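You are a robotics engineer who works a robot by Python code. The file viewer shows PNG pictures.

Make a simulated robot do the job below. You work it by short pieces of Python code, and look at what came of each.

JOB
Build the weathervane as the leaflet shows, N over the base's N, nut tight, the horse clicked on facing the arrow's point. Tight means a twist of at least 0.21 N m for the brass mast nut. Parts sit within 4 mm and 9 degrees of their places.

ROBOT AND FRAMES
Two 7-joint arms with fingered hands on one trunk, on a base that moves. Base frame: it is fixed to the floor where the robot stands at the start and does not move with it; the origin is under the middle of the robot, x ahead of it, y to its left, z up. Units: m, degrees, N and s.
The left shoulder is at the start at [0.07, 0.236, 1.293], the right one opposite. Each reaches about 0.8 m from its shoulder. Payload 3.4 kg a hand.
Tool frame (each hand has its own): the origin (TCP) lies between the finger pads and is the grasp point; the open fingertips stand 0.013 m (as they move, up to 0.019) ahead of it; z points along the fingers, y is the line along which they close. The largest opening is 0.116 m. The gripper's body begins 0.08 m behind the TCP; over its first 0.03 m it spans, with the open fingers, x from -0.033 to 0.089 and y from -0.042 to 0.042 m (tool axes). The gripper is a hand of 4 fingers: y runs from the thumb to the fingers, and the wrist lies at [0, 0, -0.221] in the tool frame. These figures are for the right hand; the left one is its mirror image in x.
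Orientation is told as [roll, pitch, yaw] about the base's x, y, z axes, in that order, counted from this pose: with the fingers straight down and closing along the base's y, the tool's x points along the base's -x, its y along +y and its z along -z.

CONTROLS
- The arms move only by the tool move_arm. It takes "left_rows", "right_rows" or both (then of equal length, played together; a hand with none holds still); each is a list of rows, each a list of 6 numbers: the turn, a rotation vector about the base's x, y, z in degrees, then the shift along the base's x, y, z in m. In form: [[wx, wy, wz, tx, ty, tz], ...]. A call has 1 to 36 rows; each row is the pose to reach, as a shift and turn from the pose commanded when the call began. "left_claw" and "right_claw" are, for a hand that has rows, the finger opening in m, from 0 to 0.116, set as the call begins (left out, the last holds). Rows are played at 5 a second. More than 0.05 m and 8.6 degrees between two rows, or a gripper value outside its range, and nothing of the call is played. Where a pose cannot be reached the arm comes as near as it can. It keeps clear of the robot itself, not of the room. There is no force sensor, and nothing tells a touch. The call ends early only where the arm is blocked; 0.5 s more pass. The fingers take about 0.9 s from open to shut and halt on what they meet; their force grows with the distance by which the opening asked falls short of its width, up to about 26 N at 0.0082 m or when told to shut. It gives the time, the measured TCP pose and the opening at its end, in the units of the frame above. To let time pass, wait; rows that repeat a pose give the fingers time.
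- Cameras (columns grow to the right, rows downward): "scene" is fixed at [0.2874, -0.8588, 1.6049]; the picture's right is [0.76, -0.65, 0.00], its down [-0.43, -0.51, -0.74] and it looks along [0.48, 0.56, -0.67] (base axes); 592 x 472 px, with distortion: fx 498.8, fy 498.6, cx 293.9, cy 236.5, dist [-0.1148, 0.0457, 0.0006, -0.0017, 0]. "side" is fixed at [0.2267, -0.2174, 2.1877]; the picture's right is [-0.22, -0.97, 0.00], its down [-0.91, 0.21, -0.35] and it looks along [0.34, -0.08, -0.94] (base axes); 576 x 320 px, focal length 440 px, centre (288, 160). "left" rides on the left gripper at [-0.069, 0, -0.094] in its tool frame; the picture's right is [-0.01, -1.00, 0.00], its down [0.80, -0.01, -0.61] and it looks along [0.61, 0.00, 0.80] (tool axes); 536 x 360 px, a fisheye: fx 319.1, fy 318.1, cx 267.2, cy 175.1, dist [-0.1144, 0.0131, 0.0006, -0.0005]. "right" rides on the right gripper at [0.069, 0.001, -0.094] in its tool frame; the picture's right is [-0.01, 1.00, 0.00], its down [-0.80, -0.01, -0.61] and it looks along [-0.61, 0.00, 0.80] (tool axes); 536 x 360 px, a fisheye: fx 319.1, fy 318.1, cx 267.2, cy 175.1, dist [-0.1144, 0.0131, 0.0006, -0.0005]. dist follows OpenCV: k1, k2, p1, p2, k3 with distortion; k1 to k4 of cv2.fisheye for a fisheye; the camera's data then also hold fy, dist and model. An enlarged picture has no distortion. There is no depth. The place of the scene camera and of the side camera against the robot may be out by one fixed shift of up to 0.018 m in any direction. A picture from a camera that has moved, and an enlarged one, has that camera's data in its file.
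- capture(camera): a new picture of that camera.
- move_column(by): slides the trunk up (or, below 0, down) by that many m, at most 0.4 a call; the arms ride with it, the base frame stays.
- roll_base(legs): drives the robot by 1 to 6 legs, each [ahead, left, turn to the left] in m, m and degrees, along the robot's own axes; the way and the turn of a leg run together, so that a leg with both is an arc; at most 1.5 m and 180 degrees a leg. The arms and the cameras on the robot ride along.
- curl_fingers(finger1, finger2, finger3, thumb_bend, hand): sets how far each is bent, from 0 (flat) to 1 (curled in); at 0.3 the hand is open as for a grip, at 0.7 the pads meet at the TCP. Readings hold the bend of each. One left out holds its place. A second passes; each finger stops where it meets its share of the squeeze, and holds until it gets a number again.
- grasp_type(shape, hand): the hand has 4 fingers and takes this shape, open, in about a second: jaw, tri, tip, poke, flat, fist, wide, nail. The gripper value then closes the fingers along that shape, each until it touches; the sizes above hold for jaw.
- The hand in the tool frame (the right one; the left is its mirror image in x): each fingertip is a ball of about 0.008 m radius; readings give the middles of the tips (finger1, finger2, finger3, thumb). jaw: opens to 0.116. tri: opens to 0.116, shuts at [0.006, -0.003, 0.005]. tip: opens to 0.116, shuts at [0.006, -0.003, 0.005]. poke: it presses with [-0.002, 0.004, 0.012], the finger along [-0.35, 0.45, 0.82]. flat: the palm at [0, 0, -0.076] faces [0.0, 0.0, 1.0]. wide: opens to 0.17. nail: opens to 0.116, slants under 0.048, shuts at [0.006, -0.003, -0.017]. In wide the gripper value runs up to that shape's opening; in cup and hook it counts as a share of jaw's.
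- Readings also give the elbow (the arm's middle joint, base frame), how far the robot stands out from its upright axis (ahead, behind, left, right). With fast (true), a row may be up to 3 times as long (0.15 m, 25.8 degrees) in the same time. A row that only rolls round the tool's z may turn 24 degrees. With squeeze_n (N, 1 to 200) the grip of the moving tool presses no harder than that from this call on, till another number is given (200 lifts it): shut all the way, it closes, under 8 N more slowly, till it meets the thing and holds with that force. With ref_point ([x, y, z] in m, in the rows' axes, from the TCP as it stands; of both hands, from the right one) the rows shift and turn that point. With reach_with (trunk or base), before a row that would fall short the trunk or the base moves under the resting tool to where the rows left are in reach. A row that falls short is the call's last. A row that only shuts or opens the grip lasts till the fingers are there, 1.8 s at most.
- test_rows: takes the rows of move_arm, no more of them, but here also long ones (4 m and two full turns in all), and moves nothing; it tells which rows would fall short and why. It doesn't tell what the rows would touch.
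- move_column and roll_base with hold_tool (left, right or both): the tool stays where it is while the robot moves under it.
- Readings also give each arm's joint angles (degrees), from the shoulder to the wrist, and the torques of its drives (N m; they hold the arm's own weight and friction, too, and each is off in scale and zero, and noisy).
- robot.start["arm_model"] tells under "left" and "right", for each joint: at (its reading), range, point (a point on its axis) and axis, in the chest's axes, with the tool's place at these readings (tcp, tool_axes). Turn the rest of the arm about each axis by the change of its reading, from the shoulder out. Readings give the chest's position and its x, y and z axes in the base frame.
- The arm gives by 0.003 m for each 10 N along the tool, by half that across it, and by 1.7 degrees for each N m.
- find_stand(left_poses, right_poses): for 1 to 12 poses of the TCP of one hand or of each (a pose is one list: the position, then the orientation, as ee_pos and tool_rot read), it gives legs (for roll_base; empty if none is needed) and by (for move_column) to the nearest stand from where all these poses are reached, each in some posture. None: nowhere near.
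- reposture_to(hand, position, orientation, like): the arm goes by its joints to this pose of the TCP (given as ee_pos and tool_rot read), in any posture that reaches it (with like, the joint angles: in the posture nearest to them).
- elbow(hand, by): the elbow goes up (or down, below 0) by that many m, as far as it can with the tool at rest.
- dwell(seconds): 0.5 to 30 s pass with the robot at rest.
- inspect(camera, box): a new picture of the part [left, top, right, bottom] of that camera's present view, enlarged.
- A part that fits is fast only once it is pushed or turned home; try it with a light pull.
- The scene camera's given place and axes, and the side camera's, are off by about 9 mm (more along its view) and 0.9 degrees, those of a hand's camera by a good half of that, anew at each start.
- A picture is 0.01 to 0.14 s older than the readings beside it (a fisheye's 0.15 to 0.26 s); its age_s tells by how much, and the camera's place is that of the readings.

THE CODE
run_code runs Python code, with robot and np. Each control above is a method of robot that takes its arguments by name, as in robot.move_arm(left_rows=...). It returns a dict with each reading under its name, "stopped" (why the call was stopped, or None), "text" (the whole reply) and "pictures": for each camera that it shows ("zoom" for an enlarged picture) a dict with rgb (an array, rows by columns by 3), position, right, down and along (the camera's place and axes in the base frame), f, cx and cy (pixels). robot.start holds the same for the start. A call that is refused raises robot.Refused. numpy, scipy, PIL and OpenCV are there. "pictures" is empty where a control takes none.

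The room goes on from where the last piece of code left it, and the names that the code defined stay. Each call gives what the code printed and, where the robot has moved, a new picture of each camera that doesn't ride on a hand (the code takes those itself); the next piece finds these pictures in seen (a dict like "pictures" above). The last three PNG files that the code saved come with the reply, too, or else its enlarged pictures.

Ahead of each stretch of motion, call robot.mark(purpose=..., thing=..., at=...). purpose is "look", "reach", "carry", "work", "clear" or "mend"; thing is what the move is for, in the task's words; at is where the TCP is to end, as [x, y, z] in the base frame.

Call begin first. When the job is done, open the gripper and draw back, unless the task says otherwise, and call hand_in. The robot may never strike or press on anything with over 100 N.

Request:
begin()

```text
The code runs in /workdir/runs/start0.
time_s: 0.0
left_ee_pos: [0.497, 0.091, 1.1285]
left_tool_rot: [0.1, 0.1, 0.0]
left_grip_width: 0.1162
left_shape: jaw
left_bend: [0.3, 0.3, 0.3, 0.3]
left_fingertips: [[-0.0186, 0.0665, 0.0053], [0.0189, 0.0652, 0.0045], [0.0195, -0.0666, 0.0047], [-0.0194, -0.0658, 0.0056]]
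left_joint angles: [82.4, 26.1, -69.9, 89.1, -97.4, 106.4, -29.3]
left_joint torques: [12.34, 0.97, 5.77, 1.08, -0.08, 0.05, 0.14]
left_elbow: [0.3265, 0.3308, 1.269]
right_ee_pos: [0.377, -0.2902, 1.2056]
right_tool_rot: [0.1, 0.0, -0.1]
right_grip_width: 0.1159
right_shape: jaw
right_bend: [0.3, 0.3, 0.3, 0.3]
right_fingertips: [[0.0186, 0.0662, 0.0041], [-0.0192, 0.0661, 0.0042], [-0.0194, -0.066, 0.0054], [0.0184, -0.0664, 0.0052]]
right_joint angles: [-10.5, 121.0, 26.0, 120.9, -57.2, 85.1, 129.6]
right_joint torques: [7.49, 4.23, 6.36, -3.83, 0.0, 0.04, 0.11]
right_elbow: [0.1211, -0.4636, 1.437]
trunk travel left (down, up): [-0.8, 0.14]
robot x, y, heading: [-0.0017, -0.0045, 0.1]
stands out: [0.593, 0.263, 0.404, 0.542]
chest position: [0.0041, 0.0002, 1.2934]
chest axes: [[1.0, 0.0, -0.0026], [0.0, 1.0, 0.0008], [0.0026, -0.0008, 1.0]]
at 0 s; pictures: scene, side
```

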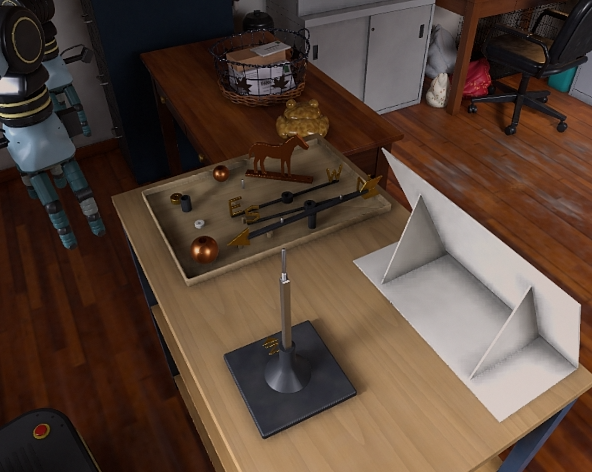

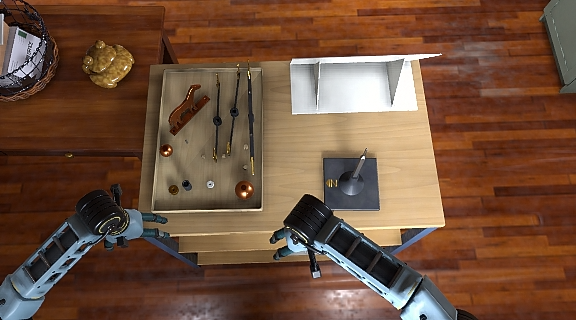

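```python
import numpy as np, cv2, json
from PIL import Image
print(robot.start.keys())
for k,v in robot.start['pictures'].items():
    print(k,{a:b for a,b in v.items() if a!='rgb'})
r=robot.inspect(camera='side',box=[140,50,290,220])
print(r['text'])
r=robot.inspect(camera='scene',box=[130,120,400,300])
r=robot.inspect(camera='side',box=[280,40,450,220])
```

```text
dict_keys(['stopped', 'text', 'time_s', 'left_ee_pos', 'left_tool_rot', 'left_grip_width', 'left_shape', 'left_bend', 'left_fingertips', 'left_joint angles', 'left_joint torques', 'left_elbow', 'right_ee_pos', 'right_tool_rot', 'right_grip_width', 'right_shape', 'right_bend', 'right_fingertips', 'right_joint angles', 'right_joint torques', 'right_elbow', 'trunk travel left (down, up)', 'robot x, y, heading', 'stands out', 'chest position', 'chest axes', 'pictures', 'arm_model'])
scene {'position': array([ 0.2874, -0.8588,  1.6049]), 'right': array([ 0.7637, -0.6456,  0.    ]), 'down': array([-0.4346, -0.5141, -0.7395]), 'along': array([ 0.4774,  0.5647, -0.6732]), 'f': 498.8, 'cx': 293.9, 'cy': 236.5, 'fy': 498.6, 'dist': array([-0.1148,  0.0457,  0.0006, -0.0017,  0.    ]), 'model': 'radial', 'age_s': 0.035}
right {'position': array([ 0.3075, -0.2888,  1.3003]), 'right': array([1.060e-02, 9.999e-01, 1.000e-04]), 'down': array([ 0.7949, -0.0085,  0.6066]), 'along': array([ 0.6065, -0.0063, -0.795 ]), 'f': 319.1, 'cx': 267.2, 'cy': 175.1, 'fy': 318.1, 'dist': array([-0.1144,  0.0131,  0.0006, -0.0005]), 'model': 'fisheye', 'age_s': 0.238}
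left {'position': array([0.5666, 0.0912, 1.2234]), 'right': array([ 1.03e-02, -1.00e+00, -3.00e-04]), 'down': array([-0.7936, -0.0083,  0.6084]), 'along': array([-0.6083, -0.006 , -0.7937]), 'f': 319.1, 'cx': 267.2, 'cy': 175.1, 'fy': 318.1, 'dist': array([-0.1144,  0.0131,  0.0006, -0.0005]), 'model': 'fisheye', 'age_s': 0.179}
side {'position': array([ 0.2267, -0.2174,  2.1877]), 'right': array([-0.2224, -0.975 ,  0.    ]), 'down': array([-0.9144,  0.2086, -0.3469]), 'along': array([ 0.3382, -0.0771, -0.9379]), 'f': 439.6, 'cx': 288.0, 'cy': 160.0, 'age_s': 0.034}
1.88 times; it has an f, cx and cy of its own
at 0 s; pictures: 002_zoom.png, 003_zoom.png, 004_zoom.png
```

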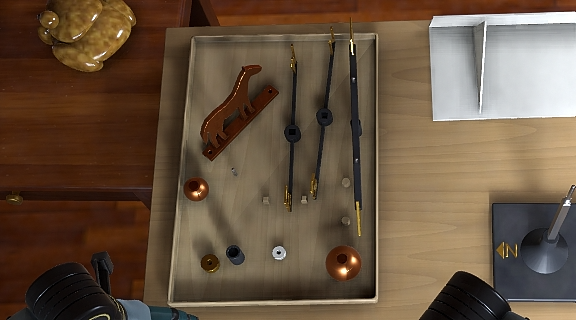

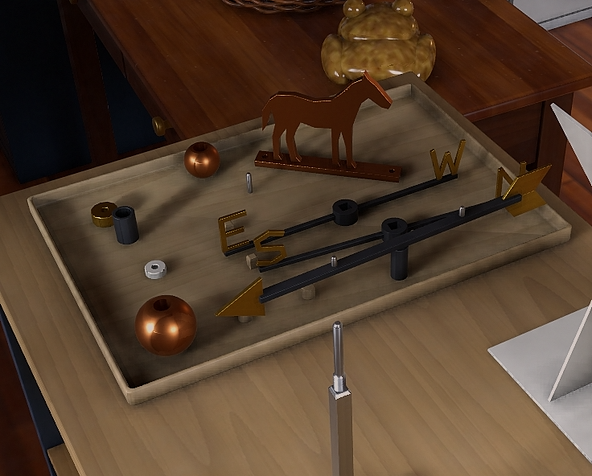

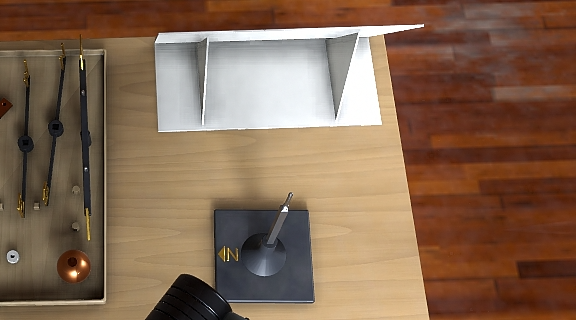

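```python
import os
print(os.getcwd(), os.listdir('.'))
def save(p,name,scale=1):
    im=Image.fromarray(p['rgb'])
    if scale!=1: im=im.resize((int(im.width*scale),int(im.height*scale)),Image.LANCZOS)
    im.save(name)
save(robot.start['pictures']['left'],'l0.png',1.5)
save(robot.start['pictures']['right'],'r0.png',1.5)
save(robot.start['pictures']['scene'],'s0.png',2)
print(json.dumps(robot.start['arm_model'],default=lambda o:o.tolist()))
```

```text
/workdir/runs/start0 ['now.json', '.link', '.new', '.mark', '.shown', 'printed.txt', 'pics']
{"left": {"at": [82.43, 26.14, -69.95, 89.11, -97.43, 106.43, -29.31], "range": [[-66.0, 170.0], [-23.0, 147.0], [-147.0, 147.0], [2.0, 144.0], [-164.0, 164.0], [-115.0, 115.0], [-172.0, 172.0]], "point": [[0.0667, 0.1702, 0.0001], [0.0667, 0.2371, 0.0001], [0.1397, 0.2732, -0.0095], [0.3232, 0.3334, -0.0235], [0.394, 0.2652, 0.0008], [0.4906, 0.0926, 0.0597], [0.4909, 0.0926, 0.0047]], "axis": [[0.0, -1.0, 0.0008], [0.1292, 0.0008, 0.9916], [-0.8902, -0.4404, 0.1163], [0.0285, -0.3086, -0.9508], [-0.4684, 0.8362, -0.2854], [0.872, 0.4895, 0.0032], [-0.0041, 0.0008, 1.0]], "slides": [false, false, false, false, false, false, false], "tcp": [0.4916, 0.0924, -0.1617], "tool_axes": [[-1.0, 0.0001, -0.0041], [0.0001, 1.0, -0.0008], [0.0041, -0.0008, -1.0]]}, "right": {"at": [-10.47, 121.05, 25.96, 120.88, -57.21, 85.1, 129.55], "range": [[-66.0, 170.0], [-23.0, 147.0], [-147.0, 147.0], [2.0, 144.0], [-164.0, 164.0], [-115.0, 115.0], [-172.0, 172.0]], "point": [[0.0667, -0.1682, 0.0004], [0.0667, -0.2351, 0.0004], [0.0742, -0.3053, 0.0421], [0.1192, -0.4628, 0.1454], [0.2102, -0.419, 0.1529], [0.369, -0.2883, 0.1359], [0.3693, -0.2884, 0.0809]], "axis": [[0.0, -1.0, 0.0008], [-0.9838, 0.0001, 0.1791], [0.0924, -0.8563, 0.5081], [-0.2927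, 0.4644, 0.8359], [0.7694, 0.6334, -0.0825], [-0.6358, 0.7719, -0.0035], [0.0045, -0.0008, -1.0]], "slides": [false, false, false, false, false, false, false], "tcp": [0.37, -0.2885, -0.0855], "tool_axes": [[-1.0, 0.0013, -0.0045], [0.0013, 1.0, -0.0008], [0.0045, -0.0008, -1.0]]}}
at 0 s; pictures: l0.png, r0.png, s0.png
```

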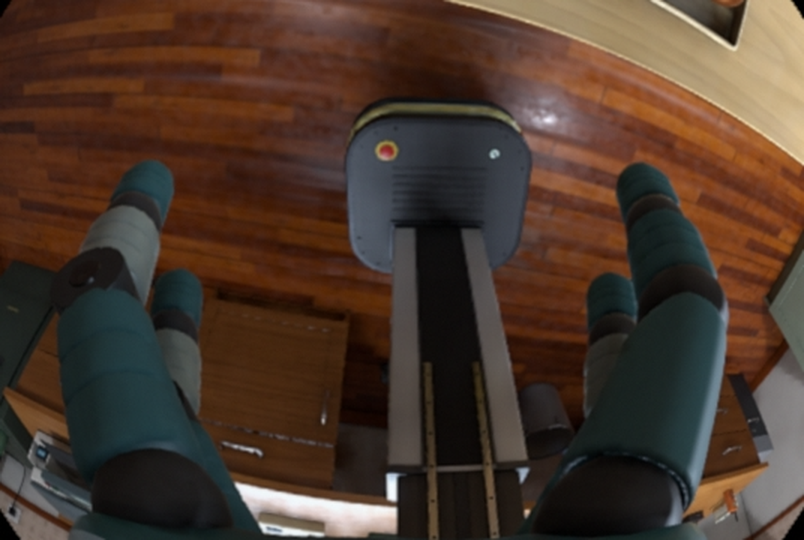

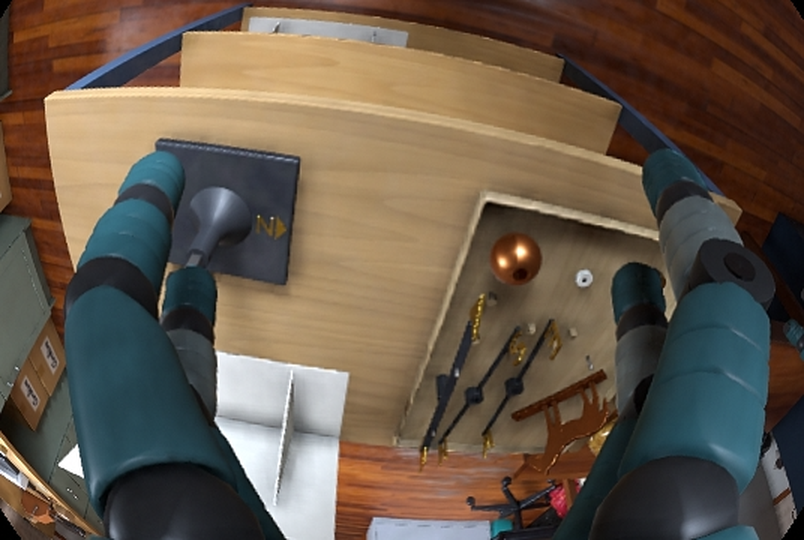

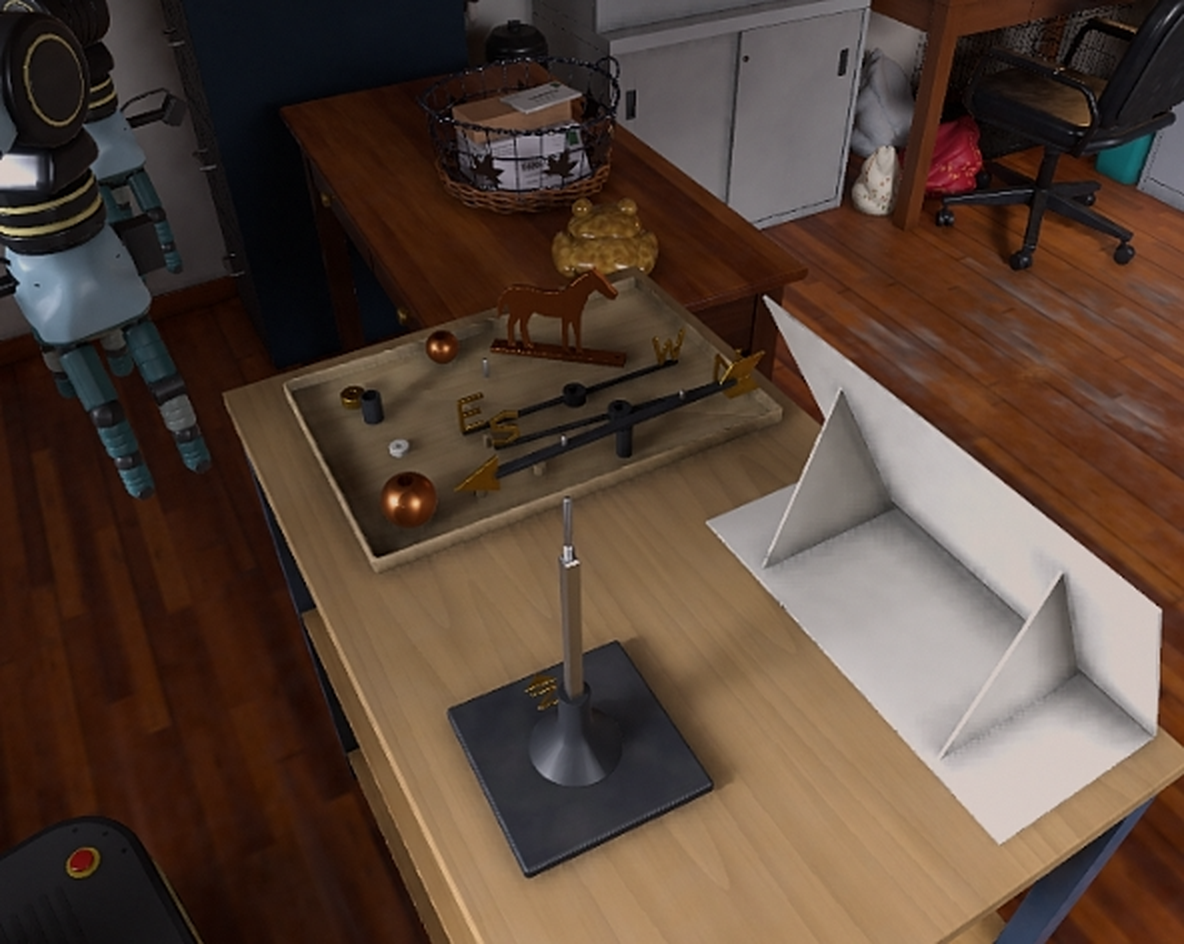

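```python
from scipy.spatial.transform import Rotation as Rot
from scipy.optimize import least_squares
def Kof(p):
    return np.array([[p['f'],0,p['cx']],[0,p.get('fy',p['f']),p['cy']],[0,0,1.]])
def Rof(p):
    return np.array([p['right'],p['down'],p['along']],float) # world->cam
def ray(p,uv):
    uv=np.array(uv,float).reshape(-1,1,2)
    K=Kof(p); m=p.get('model')
    if m=='fisheye':
        n=cv2.fisheye.undistortPoints(uv,K,np.array(p['dist'],float).reshape(4,1)).reshape(-1,2)
    elif m=='radial':
        n=cv2.undistortPointsIter(uv,K,np.array(p['dist'],float),None,None,(3,50,1e-9)).reshape(-1,2)
    else:
        n=(uv.reshape(-1,2)-[p['cx'],p['cy']])/[K[0,0],K[1,1]]
    d=np.c_[n,np.ones(len(n))]@Rof(p)
    d/=np.linalg.norm(d,axis=1,keepdims=True)
    return d[0] if len(d)==1 else d
def proj(p,X):
    X=np.array(X,float).reshape(-1,3)
    c=(X-p['position'])@Rof(p).T
    K=Kof(p); m=p.get('model')
    if m=='fisheye':
        r=np.hypot(c[:,0],c[:,1]); th=np.arctan2(r,c[:,2]); k=p['dist']
        td=th*(1+k[0]*th**2+k[1]*th**4+k[2]*th**6+k[3]*th**8)
        n=c[:,:2]*(td/np.maximum(r,1e-12))[:,None]
        uv=n*[K[0,0],K[1,1]]+[K[0,2],K[1,2]]
    elif m=='radial':
        uv=cv2.projectPoints(c.reshape(-1,1,3),np.zeros(3),np.zeros(3),K,np.array(p['dist'],float))[0].reshape(-1,2)
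    else:
        uv=c[:,:2]/c[:,2:]*[K[0,0],K[1,1]]+[K[0,2],K[1,2]]
    return uv[0] if len(uv)==1 else uv
def onz(p,uv,z):
    d=ray(p,uv); o=np.array(p['position'])
    if d.ndim==1: return o+d*(z-o[2])/d[2]
    return o+d*((z-o[2])/d[:,2])[:,None]
def tri(*obs):
    A=np.zeros((3,3));b=np.zeros(3);L=[]
    for p,uv in obs:
        d=ray(p,uv);o=np.array(p['position']);M=np.eye(3)-np.outer(d,d);A+=M;b+=M@o;L.append((M,o))
    X=np.linalg.solve(A,b)
    return X,[float(np.linalg.norm(M@(X-o))) for M,o in L]
np.set_printoptions(precision=4,suppress=True,linewidth=150)
P0=robot.start['pictures']
def zoom(cam,box,name=None,scale=2):
    r=robot.inspect(camera=cam,box=box)
    p=r['pictures']['zoom']
    if name: save(p,name,scale)
    return p
z1=zoom('scene',[150,150,270,280],'a.png')
z2=zoom('scene',[220,125,395,260],'b.png')
z3=zoom('scene',[215,235,365,445],'c.png')
for z in (z1,z2,z3): print({a:b for a,b in z.items() if a!='rgb'},z['rgb'].shape)
```

```text
{'position': array([ 0.2874, -0.8588,  1.6049]), 'right': array([ 0.7637, -0.6456,  0.    ]), 'down': array([-0.4346, -0.5141, -0.7395]), 'along': array([ 0.4774,  0.5647, -0.6732]), 'f': 1806.7, 'cx': 602.7, 'cy': 317.1, 'age_s': 0.035} (476, 592, 3)
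{'position': array([ 0.2874, -0.8588,  1.6049]), 'right': array([ 0.7637, -0.6456,  0.    ]), 'down': array([-0.4346, -0.5141, -0.7395]), 'along': array([ 0.4774,  0.5647, -0.6732]), 'f': 1670.8, 'cx': 249.2, 'cy': 387.4, 'age_s': 0.035} (476, 592, 3)
{'position': array([ 0.2874, -0.8588,  1.6049]), 'right': array([ 0.7637, -0.6456,  0.    ]), 'down': array([-0.4346, -0.5141, -0.7395]), 'along': array([ 0.4774,  0.5647, -0.6732]), 'f': 1106.8, 'cx': 304.3, 'cy': 3.2, 'age_s': 0.035} (476, 592, 3)
at 0 s; pictures: a.png, b.png, c.png
```

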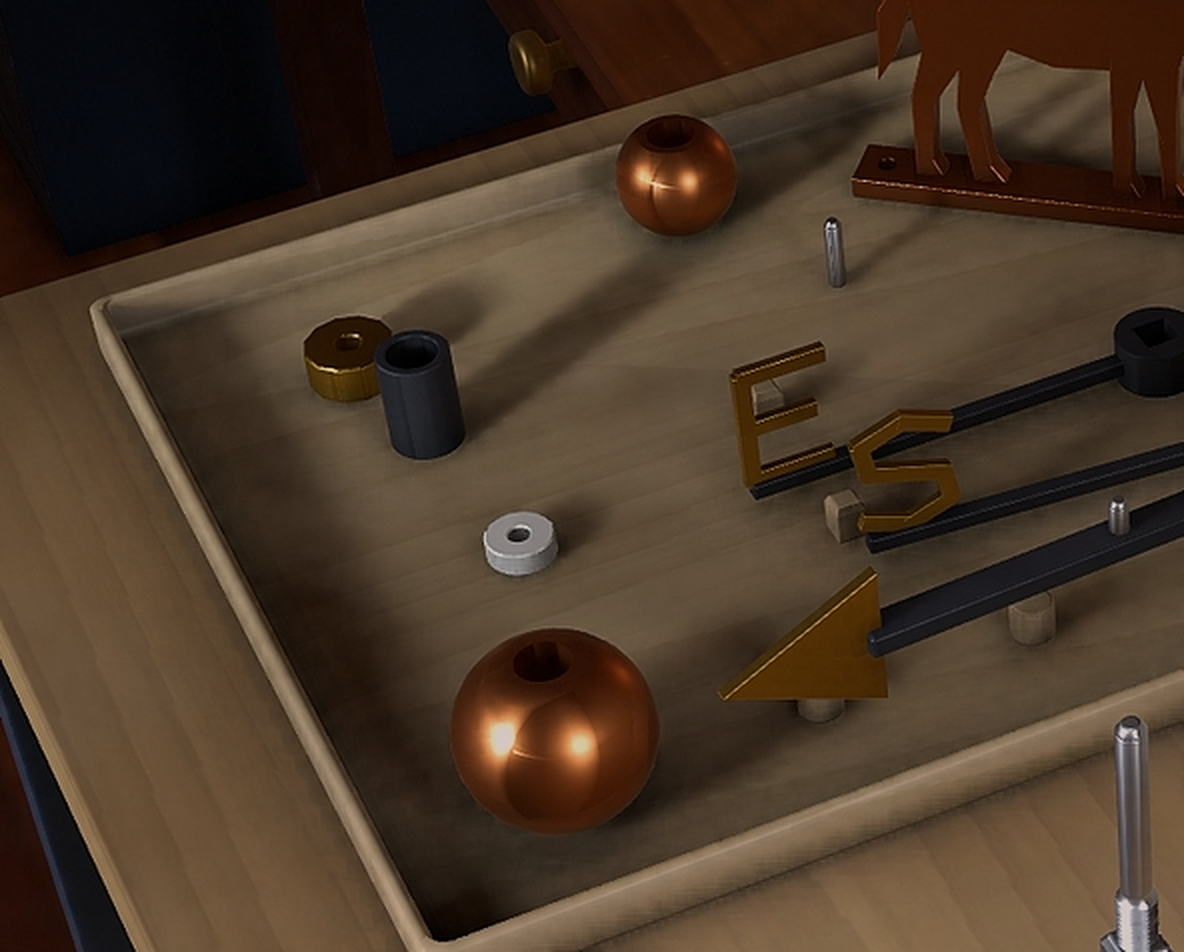

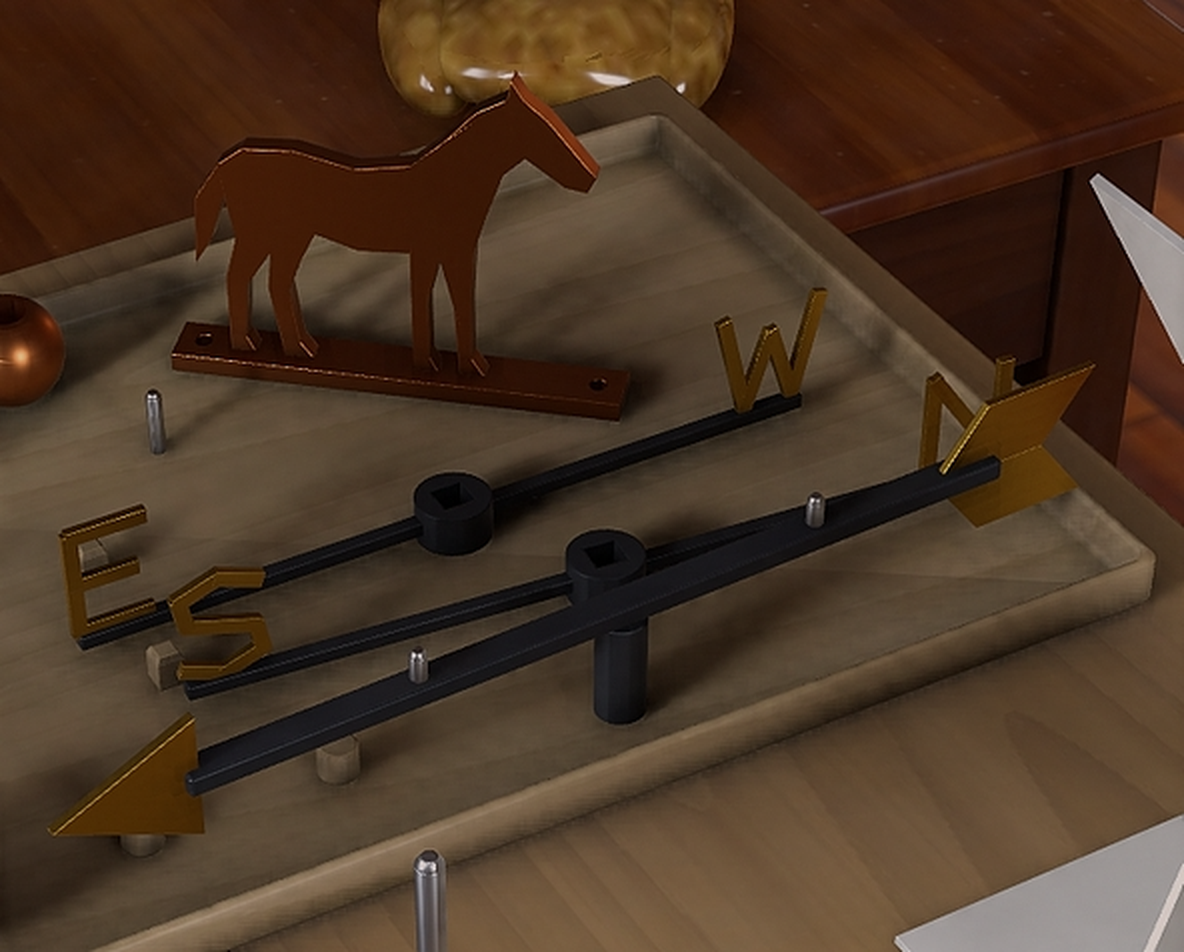

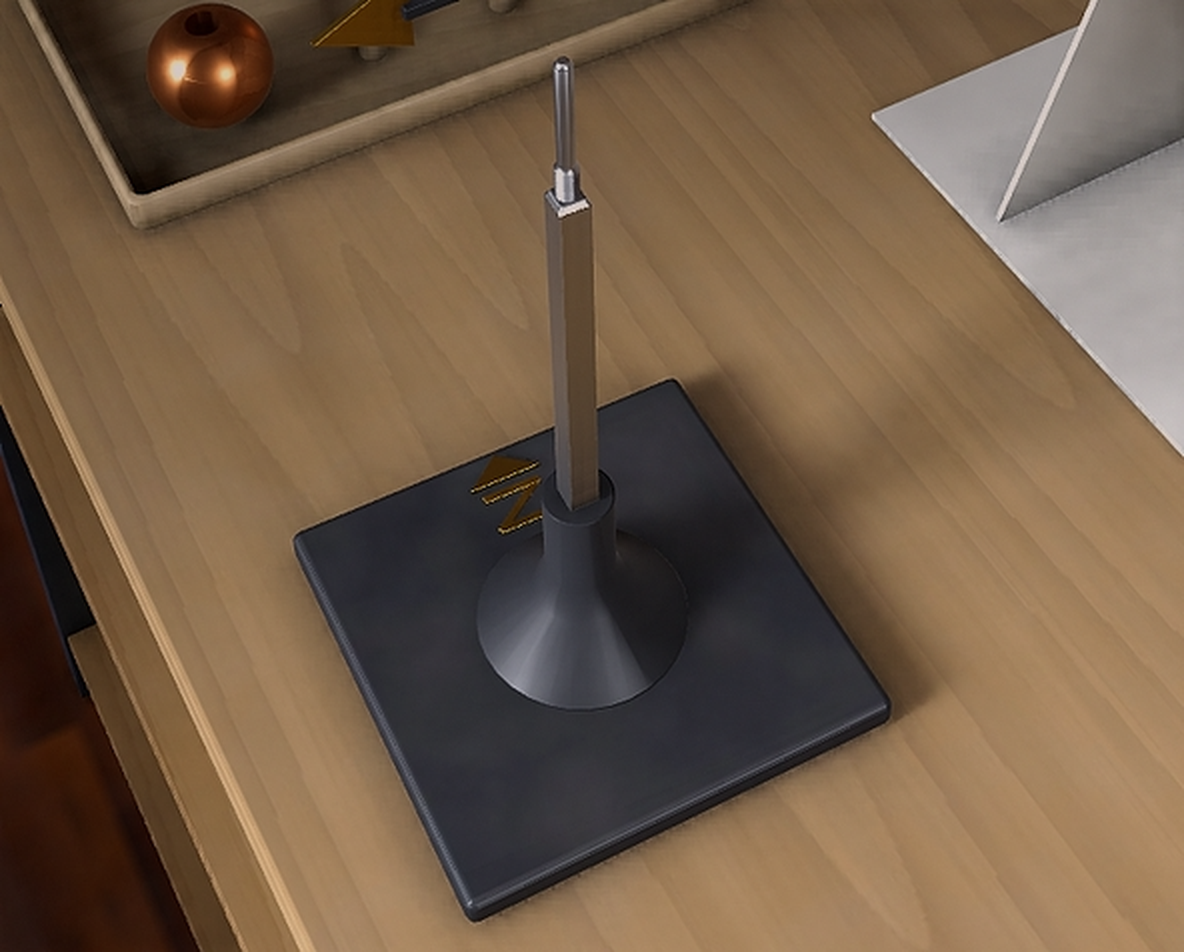

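```python
s1=zoom('side',[150,140,270,215],'a.png')
s2=zoom('side',[150,58,270,150],'b.png')
s3=zoom('side',[310,140,400,215],'c.png')
for z in (s1,s2,s3): print({a:b for a,b in z.items() if a!='rgb'},z['rgb'].shape)
```

```text
{'position': array([ 0.2267, -0.2174,  2.1877]), 'right': array([-0.2224, -0.975 ,  0.    ]), 'down': array([-0.9144,  0.2086, -0.3469]), 'along': array([ 0.3382, -0.0771, -0.9379]), 'f': 1875.6, 'cx': 620.8, 'cy': 85.3, 'age_s': 0.034} (320, 576, 3)
{'position': array([ 0.2267, -0.2174,  2.1877]), 'right': array([-0.2224, -0.975 ,  0.    ]), 'down': array([-0.9144,  0.2086, -0.3469]), 'along': array([ 0.3382, -0.0771, -0.9379]), 'f': 1529.0, 'cx': 559.3, 'cy': 354.8, 'age_s': 0.034} (320, 576, 3)
{'position': array([ 0.2267, -0.2174,  2.1877]), 'right': array([-0.2224, -0.975 ,  0.    ]), 'down': array([-0.9144,  0.2086, -0.3469]), 'along': array([ 0.3382, -0.0771, -0.9379]), 'f': 1875.6, 'cx': 2.1, 'cy': 85.3, 'age_s': 0.034} (320, 576, 3)
at 0 s; pictures: a.png, b.png, c.png
```

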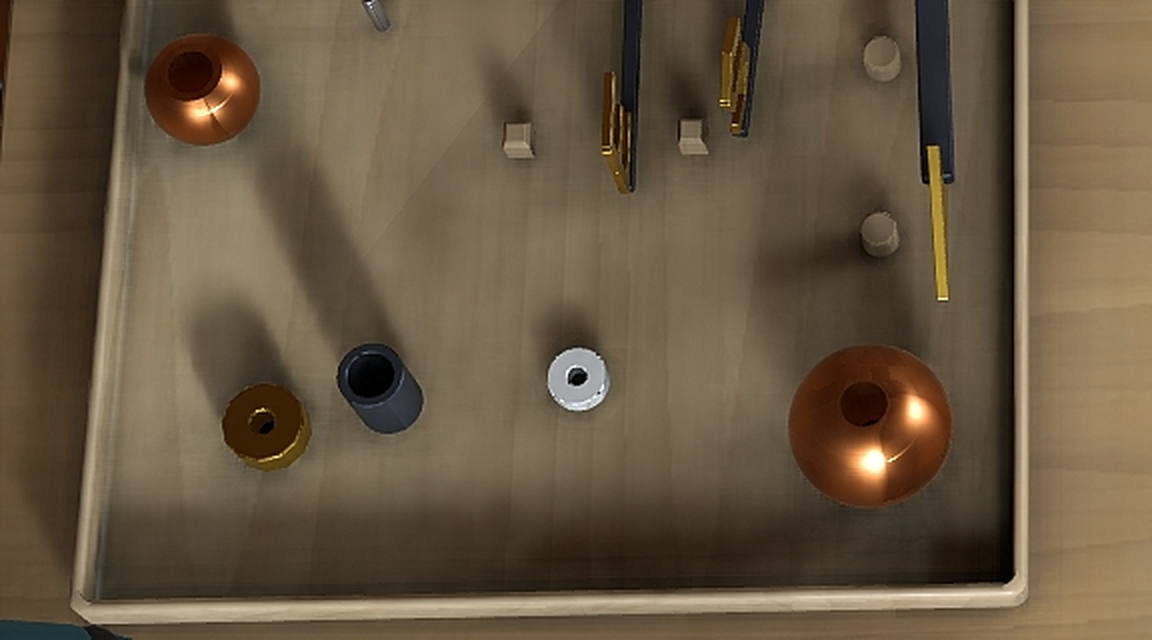

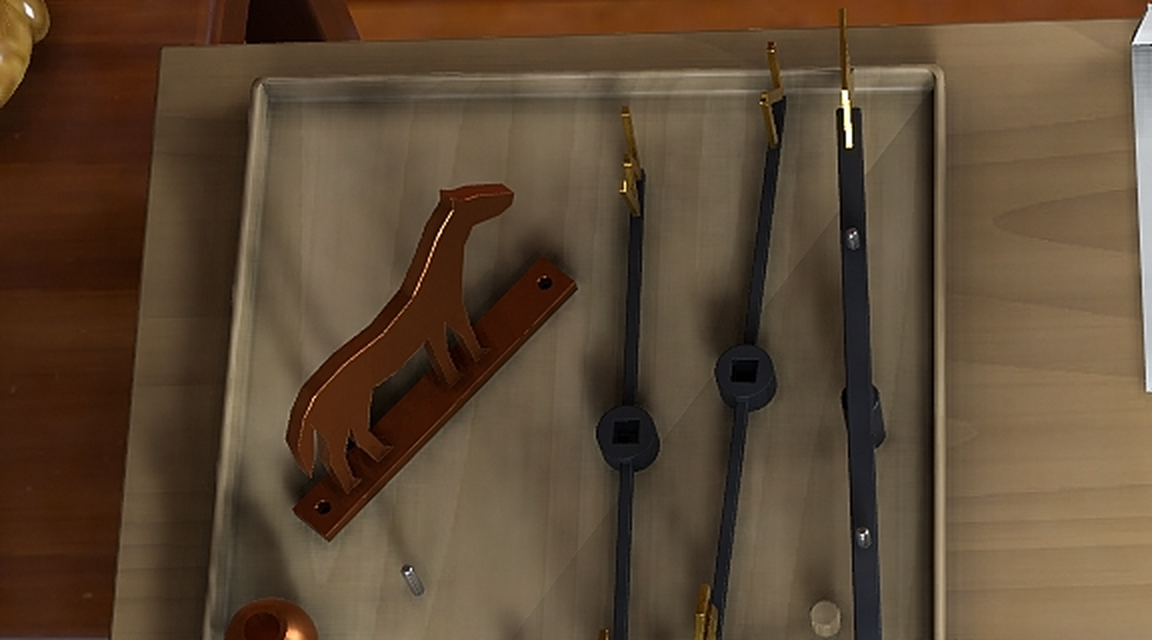

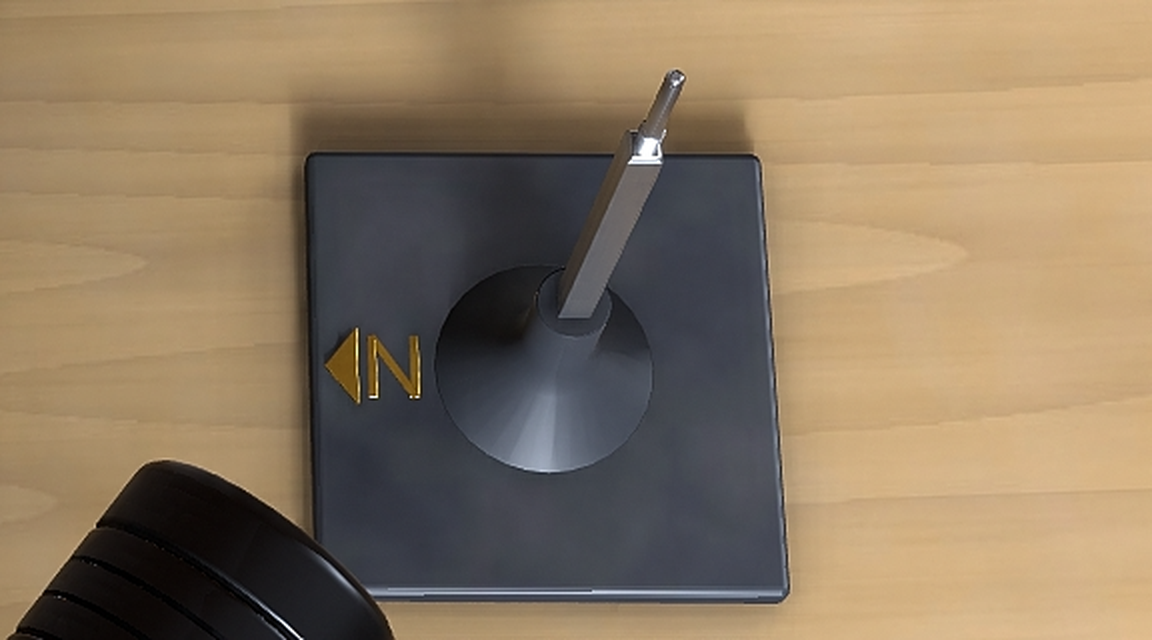

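```python
h=lambda *a: np.array(a,float)/2
M={
'mast_tip':((z3,h(562,62)),(s3,h(675,76))),
'base_c1':((z3,h(296,538)),(s3,h(318,592))),
'base_c2':((z3,h(674,381)),(s3,h(309,156))),
'base_c3':((z3,h(888,703)),(s3,h(757,157))),
'base_c4':((z3,h(472,905)),(s3,h(785,592))),
'bigball':((z1,h(555,731)),(s1,h(870,426))),
'bigball_top':((z1,h(542,661)),(s1,h(864,404))),
'smallball':((z1,h(677,175)),(s1,h(203,89))),
'smallball_top':((z1,h(670,134)),(s1,h(194,75))),
'nut_top':((z1,h(348,343)),(s1,h(262,422))),
'sleeve_top':((z1,h(412,351)),(s1,h(371,375))),
'washer_top':((z1,h(519,534)),(s1,h(577,376))),
'EWhub':((z2,h(452,494)),(s2,h(626,431))),
'NShub':((z2,h(605,553)),(s2,h(745,370))),
'apin1':((z2,h(418,651)),(s2,h(863,533))),
'apin2':((z2,h(816,497)),(s2,h(852,234))),
'hhole1':((z2,h(204,339)),(s2,h(322,507))),
'hhole2':((z2,h(598,384)),(s2,h(544,283))),
'hear':((z2,h(515,74)),(s2,h(443,192))),
'pin_top':((z2,h(154,394)),(s2,h(407,570))),
'atip':((z1,h(721,694)),(s1,h(942,298))),
'atail':((z2,h(1093,364)),(s2,h(843,10))),
'tray_c1':((z1,h(97,305)),(s1,h(80,602))),
'tray_c2':((z1,h(436,946)),(s1,h(1019,586))),
}
T0={}
for k,v in M.items():
    X,e=tri(*v);T0[k]=X;print(k,X,np.round(e,4))
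sc=P0['scene'];sd=P0['side']
for k,a,b in [('lf_topL',(382,148),(291,62)),('lf_topR',(580,304),(441,55)),('lf_baseNL',(353,261),(292,114)),('lf_baseNR',(500,421),(417,110)),('lf_baseFR',(578,367),(410,60)),('table_NL',(111,197),(137,234)),]:
    print(k,*tri((sc,a),(sd,b)))
l1=zoom('side',[280,40,450,130],'a.png')
l2=zoom('scene',[345,135,592,430],'b.png')
```

```text
mast_tip [ 0.5775 -0.4989  1.1648] [0.0031 0.0031]
base_c1 [ 0.5176 -0.3995  0.871 ] [0.0014 0.0014]
base_c2 [ 0.6802 -0.4378  0.872 ] [0.0012 0.0012]
base_c3 [ 0.6411 -0.6001  0.8753] [0.0016 0.0016]
base_c4 [ 0.4794 -0.562   0.875 ] [0.0016 0.0016]
bigball [ 0.627  -0.1718  0.8914] [0.0014 0.0014]
bigball_top [ 0.6266 -0.1722  0.9192] [0.0016 0.0016]
smallball [0.8151 0.0474 0.8806] [0.0011 0.0011]
smallball_top [0.8134 0.0461 0.8989] [0.0009 0.0009]
nut_top [0.6827 0.0442 0.8754] [0.0014 0.0014]
sleeve_top [ 0.6836 -0.0009  0.8982] [0.0012 0.0012]
washer_top [ 0.676  -0.0699  0.8712] [0.0013 0.0013]
EWhub [ 0.884  -0.1293  0.8824] [0.0013 0.0013]
NShub [ 0.9028 -0.1897  0.8828] [0.0012 0.0012]
apin1 [ 0.7891 -0.2276  0.9248] [0.0011 0.0011]
apin2 [ 0.9395 -0.2521  0.9254] [0.0008 0.0008]
hhole1 [0.8826 0.0175 0.8712] [0.0012 0.0012]
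hhole2 [ 0.9758 -0.1033  0.8731] [0.0009 0.0009]
hear [ 0.9569 -0.0779  1.0007] [0.0016 0.0016]
pin_top [ 0.8338 -0.0196  0.8886] [0.0011 0.0011]
atip [ 0.6624 -0.2065  0.9095] [0.0016 0.0016]
atail [ 1.0522 -0.2709  0.9377] [0.0006 0.0006]
tray_c1 [0.63   0.1167 0.8752] [0.0019 0.0019]
tray_c2 [ 0.5608 -0.2121  0.8804] [0.0008 0.0008]
lf_topL [ 0.8962 -0.3793  1.1259] [0.002396670000494772, 0.0023966700004947297]
lf_topR [ 0.8189 -0.7936  1.1312] [0.00015262342667337153, 0.00015262342667331252]
lf_baseNL [ 0.8599 -0.3753  0.8634] [0.0010561680706774326, 0.0010561680706774486]
lf_baseNR [ 0.7824 -0.7879  0.863 ] [1.816323461041067e-05, 1.816323461021034e-05]
lf_baseFR [ 0.9718 -0.825   0.8679] [0.0006759883855623461, 0.0006759883855624205]
table_NL [0.5706 0.1742 0.8563] [0.004334557206266036, 0.0043345572062660365]
at 0 s; pictures: a.png, b.png
```

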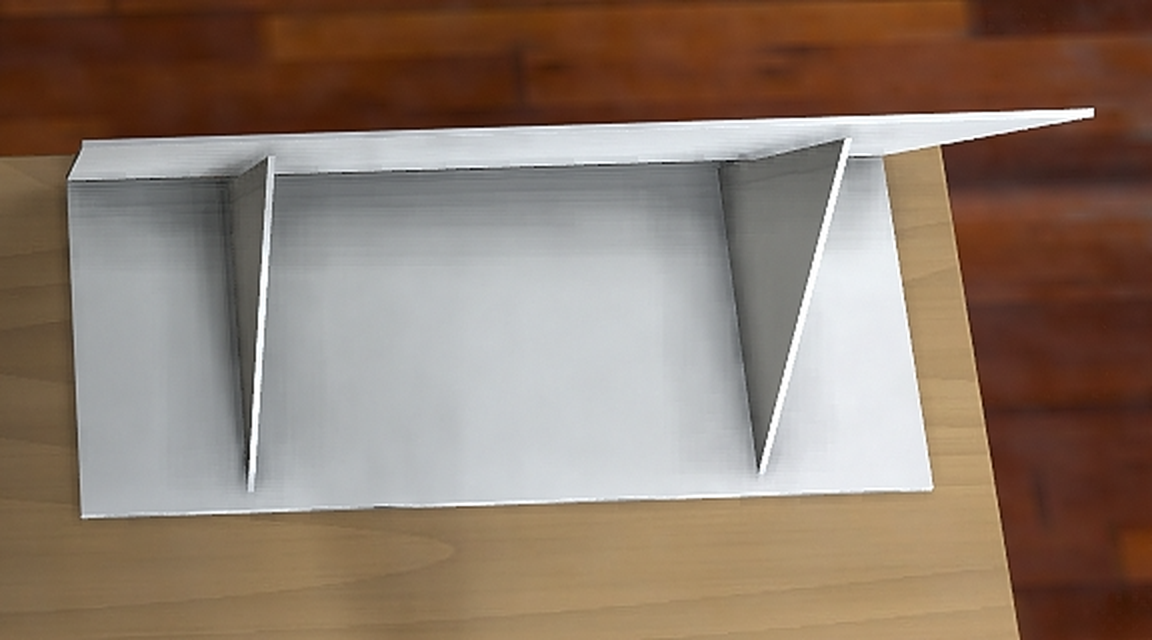

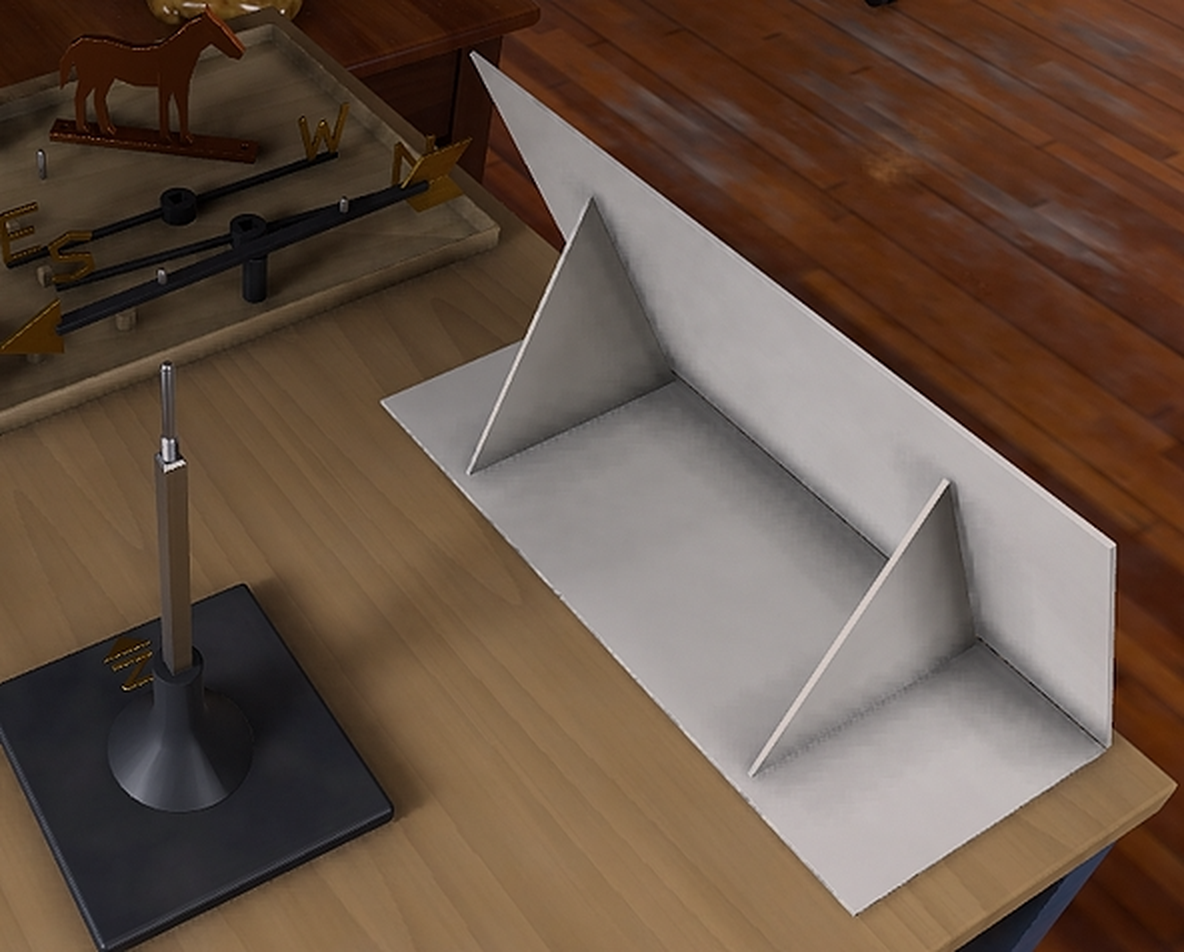

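```python
def floormap(p,z=0,xr=(-1.5,2.0),yr=(-2.2,1.3),res=0.004):
    xs=np.arange(xr[1],xr[0],-res);ys=np.arange(yr[1],yr[0],-res)
    X,Y=np.meshgrid(xs,ys,indexing='ij')
    W=np.c_[X.ravel(),Y.ravel(),np.full(X.size,z)]
    uv=proj(p,W); c=(W-p['position'])@Rof(p).T
    ang=np.degrees(np.arctan2(np.hypot(c[:,0],c[:,1]),c[:,2]))
    uv[ang>(85 if p.get('model')=='fisheye' else 45)]=-10
    im=cv2.remap(p['rgb'],uv[:,0].reshape(X.shape).astype(np.float32),uv[:,1].reshape(X.shape).astype(np.float32),cv2.INTER_LINEAR)
    im=np.ascontiguousarray(im)
    for x in np.arange(np.ceil(xr[0]*2)/2,xr[1],0.5):
        r=int((xr[1]-x)/res);cv2.line(im,(0,r),(im.shape[1],r),(0,255,0),1);cv2.putText(im,'x=%.1f'%x,(2,r-2),0,0.45,(255,255,0),1)
    for y in np.arange(np.ceil(yr[0]*2)/2,yr[1],0.5):
        c=int((yr[1]-y)/res);cv2.line(im,(c,0),(c,im.shape[0]),(0,255,0),1);cv2.putText(im,'y=%.1f'%y,(c+2,12),0,0.45,(255,255,0),1)
    return im
a=floormap(P0['side']);b=floormap(P0['left']);c=floormap(P0['right'])
m=np.where(a.sum(2,keepdims=True)>0,a,b)
Image.fromarray(m).save('a.png');Image.fromarray(c).save('b.png')
zz=zoom('right',[130,0,330,60],'c.png')
for uv in [(137,234),(150,65),(418,56),(445,227)]: print(onz(sd,uv,0.86))
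```

```text
[0.5741 0.173  0.86  ]
[1.1585 0.0655 0.86  ]
[ 0.9849 -0.8609  0.86  ]
[ 0.3867 -0.7447  0.86  ]
at 0 s; pictures: a.png, b.png, c.png
```

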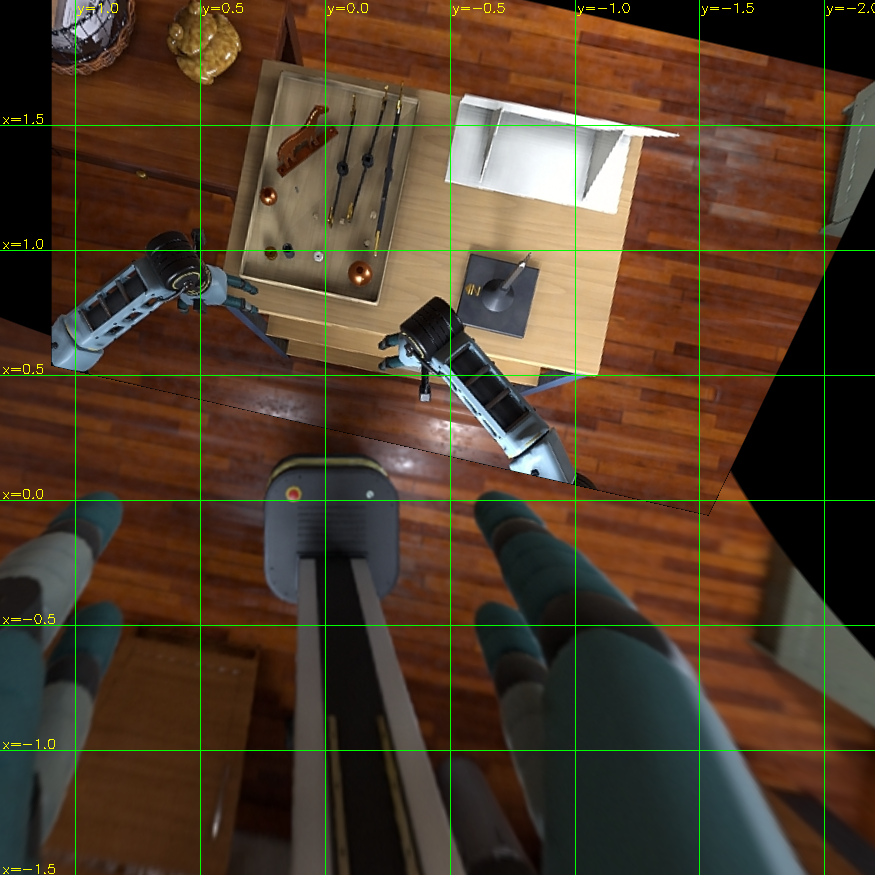

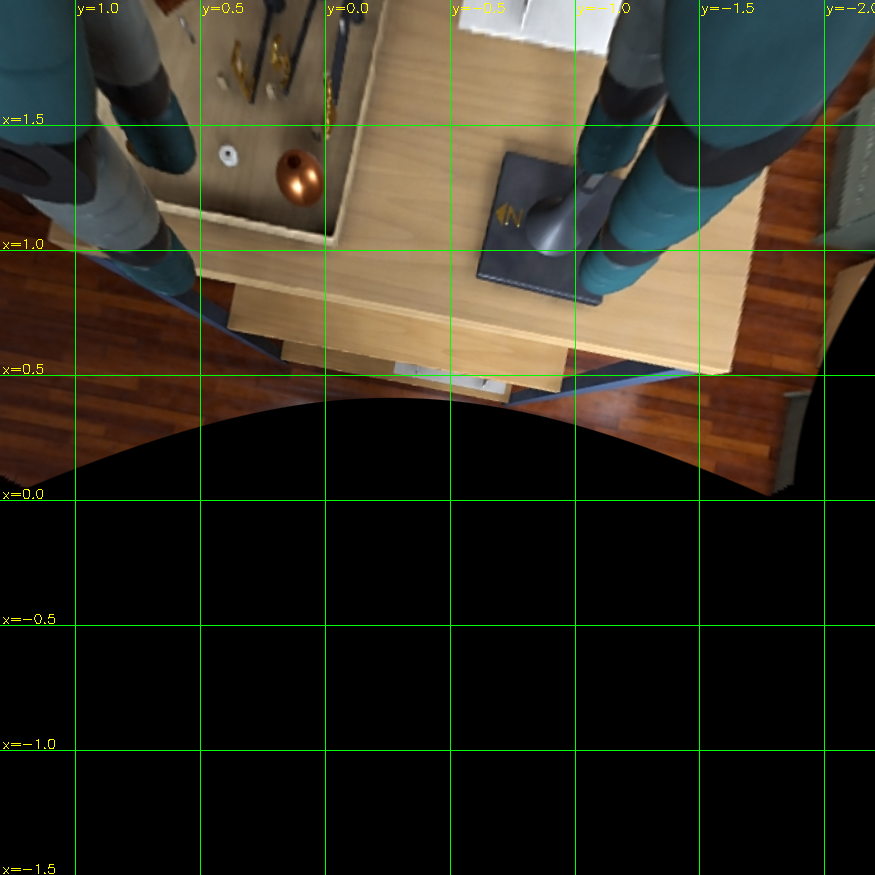

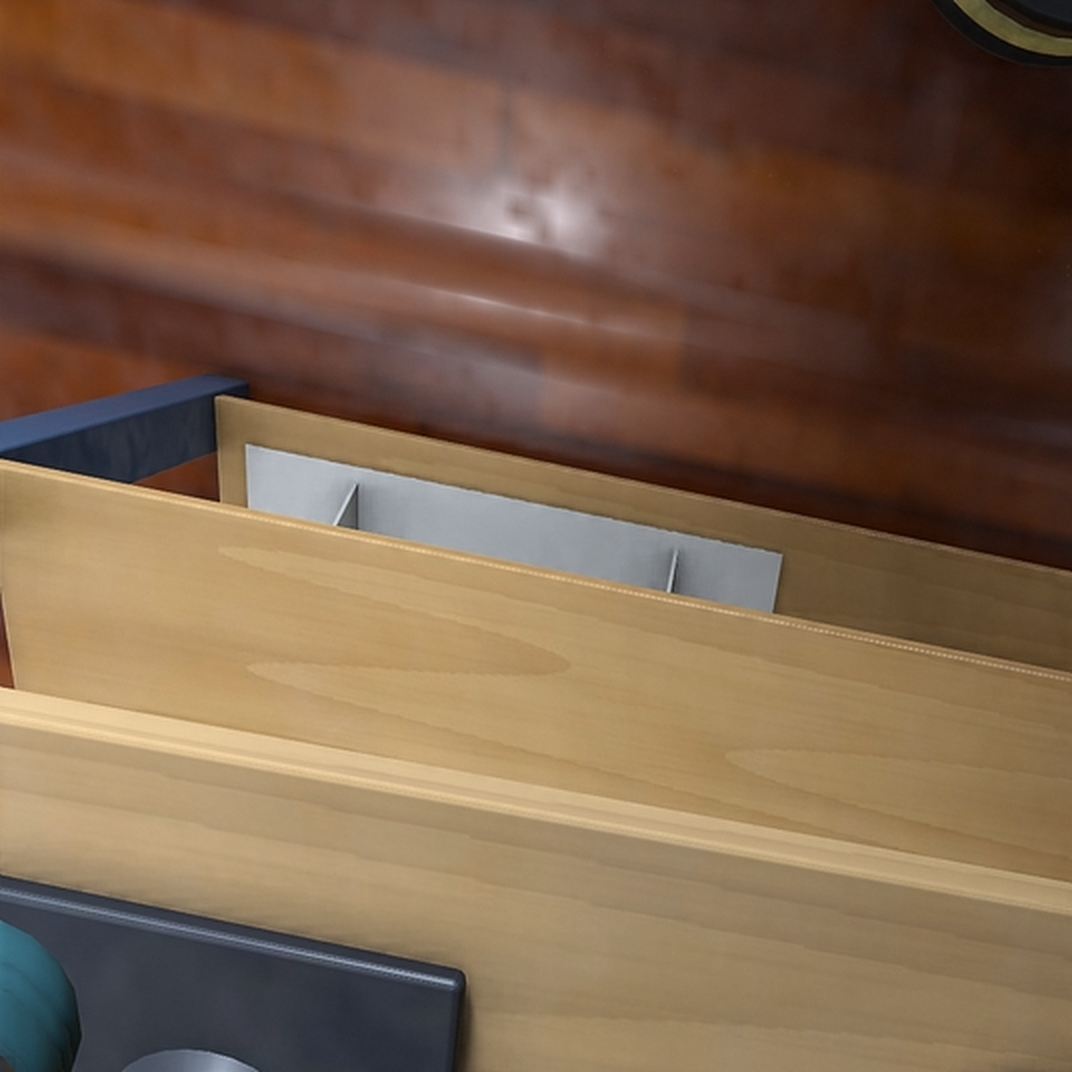

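```python
AM=robot.start['arm_model']
def fk(hand,q,full=False):
    m=AM[hand];R=np.eye(3);t=np.zeros(3);pts=[];axs=[]
    for i in range(7):
        a=np.array(m['axis'][i]);a=a/np.linalg.norm(a);p=np.array(m['point'][i])
        pts.append(R@p+t);axs.append(R@a)
        Ri=cv2.Rodrigues(a*np.radians(q[i]-m['at'][i]))[0]
        t=R@(p-Ri@p)+t;R=R@Ri
    P=R@np.array(m['tcp'])+t;A=R@np.array(m['tool_axes']).T
    return (P,A,np.array(pts),np.array(axs)) if full else (P,A)
R_DOWN=np.diag([-1.,1,-1])
def rpy2R(r): return Rot.from_euler('xyz',r,degrees=True).as_matrix()@R_DOWN
def R2rpy(R): return Rot.from_matrix(R@R_DOWN.T).as_euler('xyz',degrees=True)
def Rz(a): return Rot.from_euler('z',a,degrees=True).as_matrix()
def Ry(a): return Rot.from_euler('y',a,degrees=True).as_matrix()
def Rx(a): return Rot.from_euler('x',a,degrees=True).as_matrix()
def ik(hand,P,A,q0,iters=60,margin=3):
    rg=np.array(AM[hand]['range']);lo=rg[:,0]+margin;hi=rg[:,1]-margin;q=np.clip(np.array(q0,float),lo,hi)
    mid=(lo+hi)/2;span=(hi-lo)/2
    for it in range(iters):
        p,a,pts,axs=fk(hand,q,True)
        e=np.r_[P-p,0.3*cv2.Rodrigues(A@a.T)[0].ravel()]
        J=np.r_[np.cross(axs,p-pts).T,0.3*axs.T]
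        Ji=J.T@np.linalg.inv(J@J.T+1e-4*np.eye(6))
        g=-((q-mid)/span)**5*(0.1 if it<iters-12 else 0)
        dq=Ji@e+(np.eye(7)-Ji@J)@g
        n=np.abs(dq).max()
        if n>0.3:dq*=0.3/n
        q=np.clip(q+np.degrees(dq),lo,hi)
    p,a=fk(hand,q)
    return q,np.linalg.norm(P-p),np.degrees(np.linalg.norm(cv2.Rodrigues(A@a.T)[0]))
def tochest(st,P,A):
    x,y,hd,z=st;R=Rz(hd)
    return R.T@(np.array(P)-[x,y,z]),R.T@A
TH=-11.5
def uv2xy(u,v): return (Rz(TH)@[u,v,0])[:2]
for uv in [(348,160),(370,115),(440,100),(510,112),(532,165),(522,255),(352,255)]:
    print(uv,onz(P0['left'],np.array(uv)/1.5,0.2),onz(P0['left'],np.array(uv)/1.5,0.3))
zoom('scene',[0,60,130,260],'a.png')
zoom('left',[215,50,370,200],'b.png')
zoom('scene',[0,380,200,472],'c.png')
```

```text
(348, 160) [0.0879 0.2115 0.2   ] [0.1347 0.1998 0.3   ]
(370, 115) [0.2033 0.1574 0.2   ] [0.2388 0.1509 0.3   ]
(440, 100) [0.2427 0.0005 0.2   ] [0.2743 0.0094 0.3   ]
(510, 112) [ 0.2224 -0.163   0.2   ] [ 0.256  -0.1381  0.3   ]
(532, 165) [ 0.0869 -0.2337  0.2   ] [ 0.1338 -0.202   0.3   ]
(522, 255) [-0.1878 -0.2483  0.2   ] [-0.114  -0.2151  0.3   ]
(352, 255) [-0.1933  0.2142  0.2   ] [-0.119   0.2022  0.3   ]
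at 0 s; pictures: a.png, b.png, c.png
```

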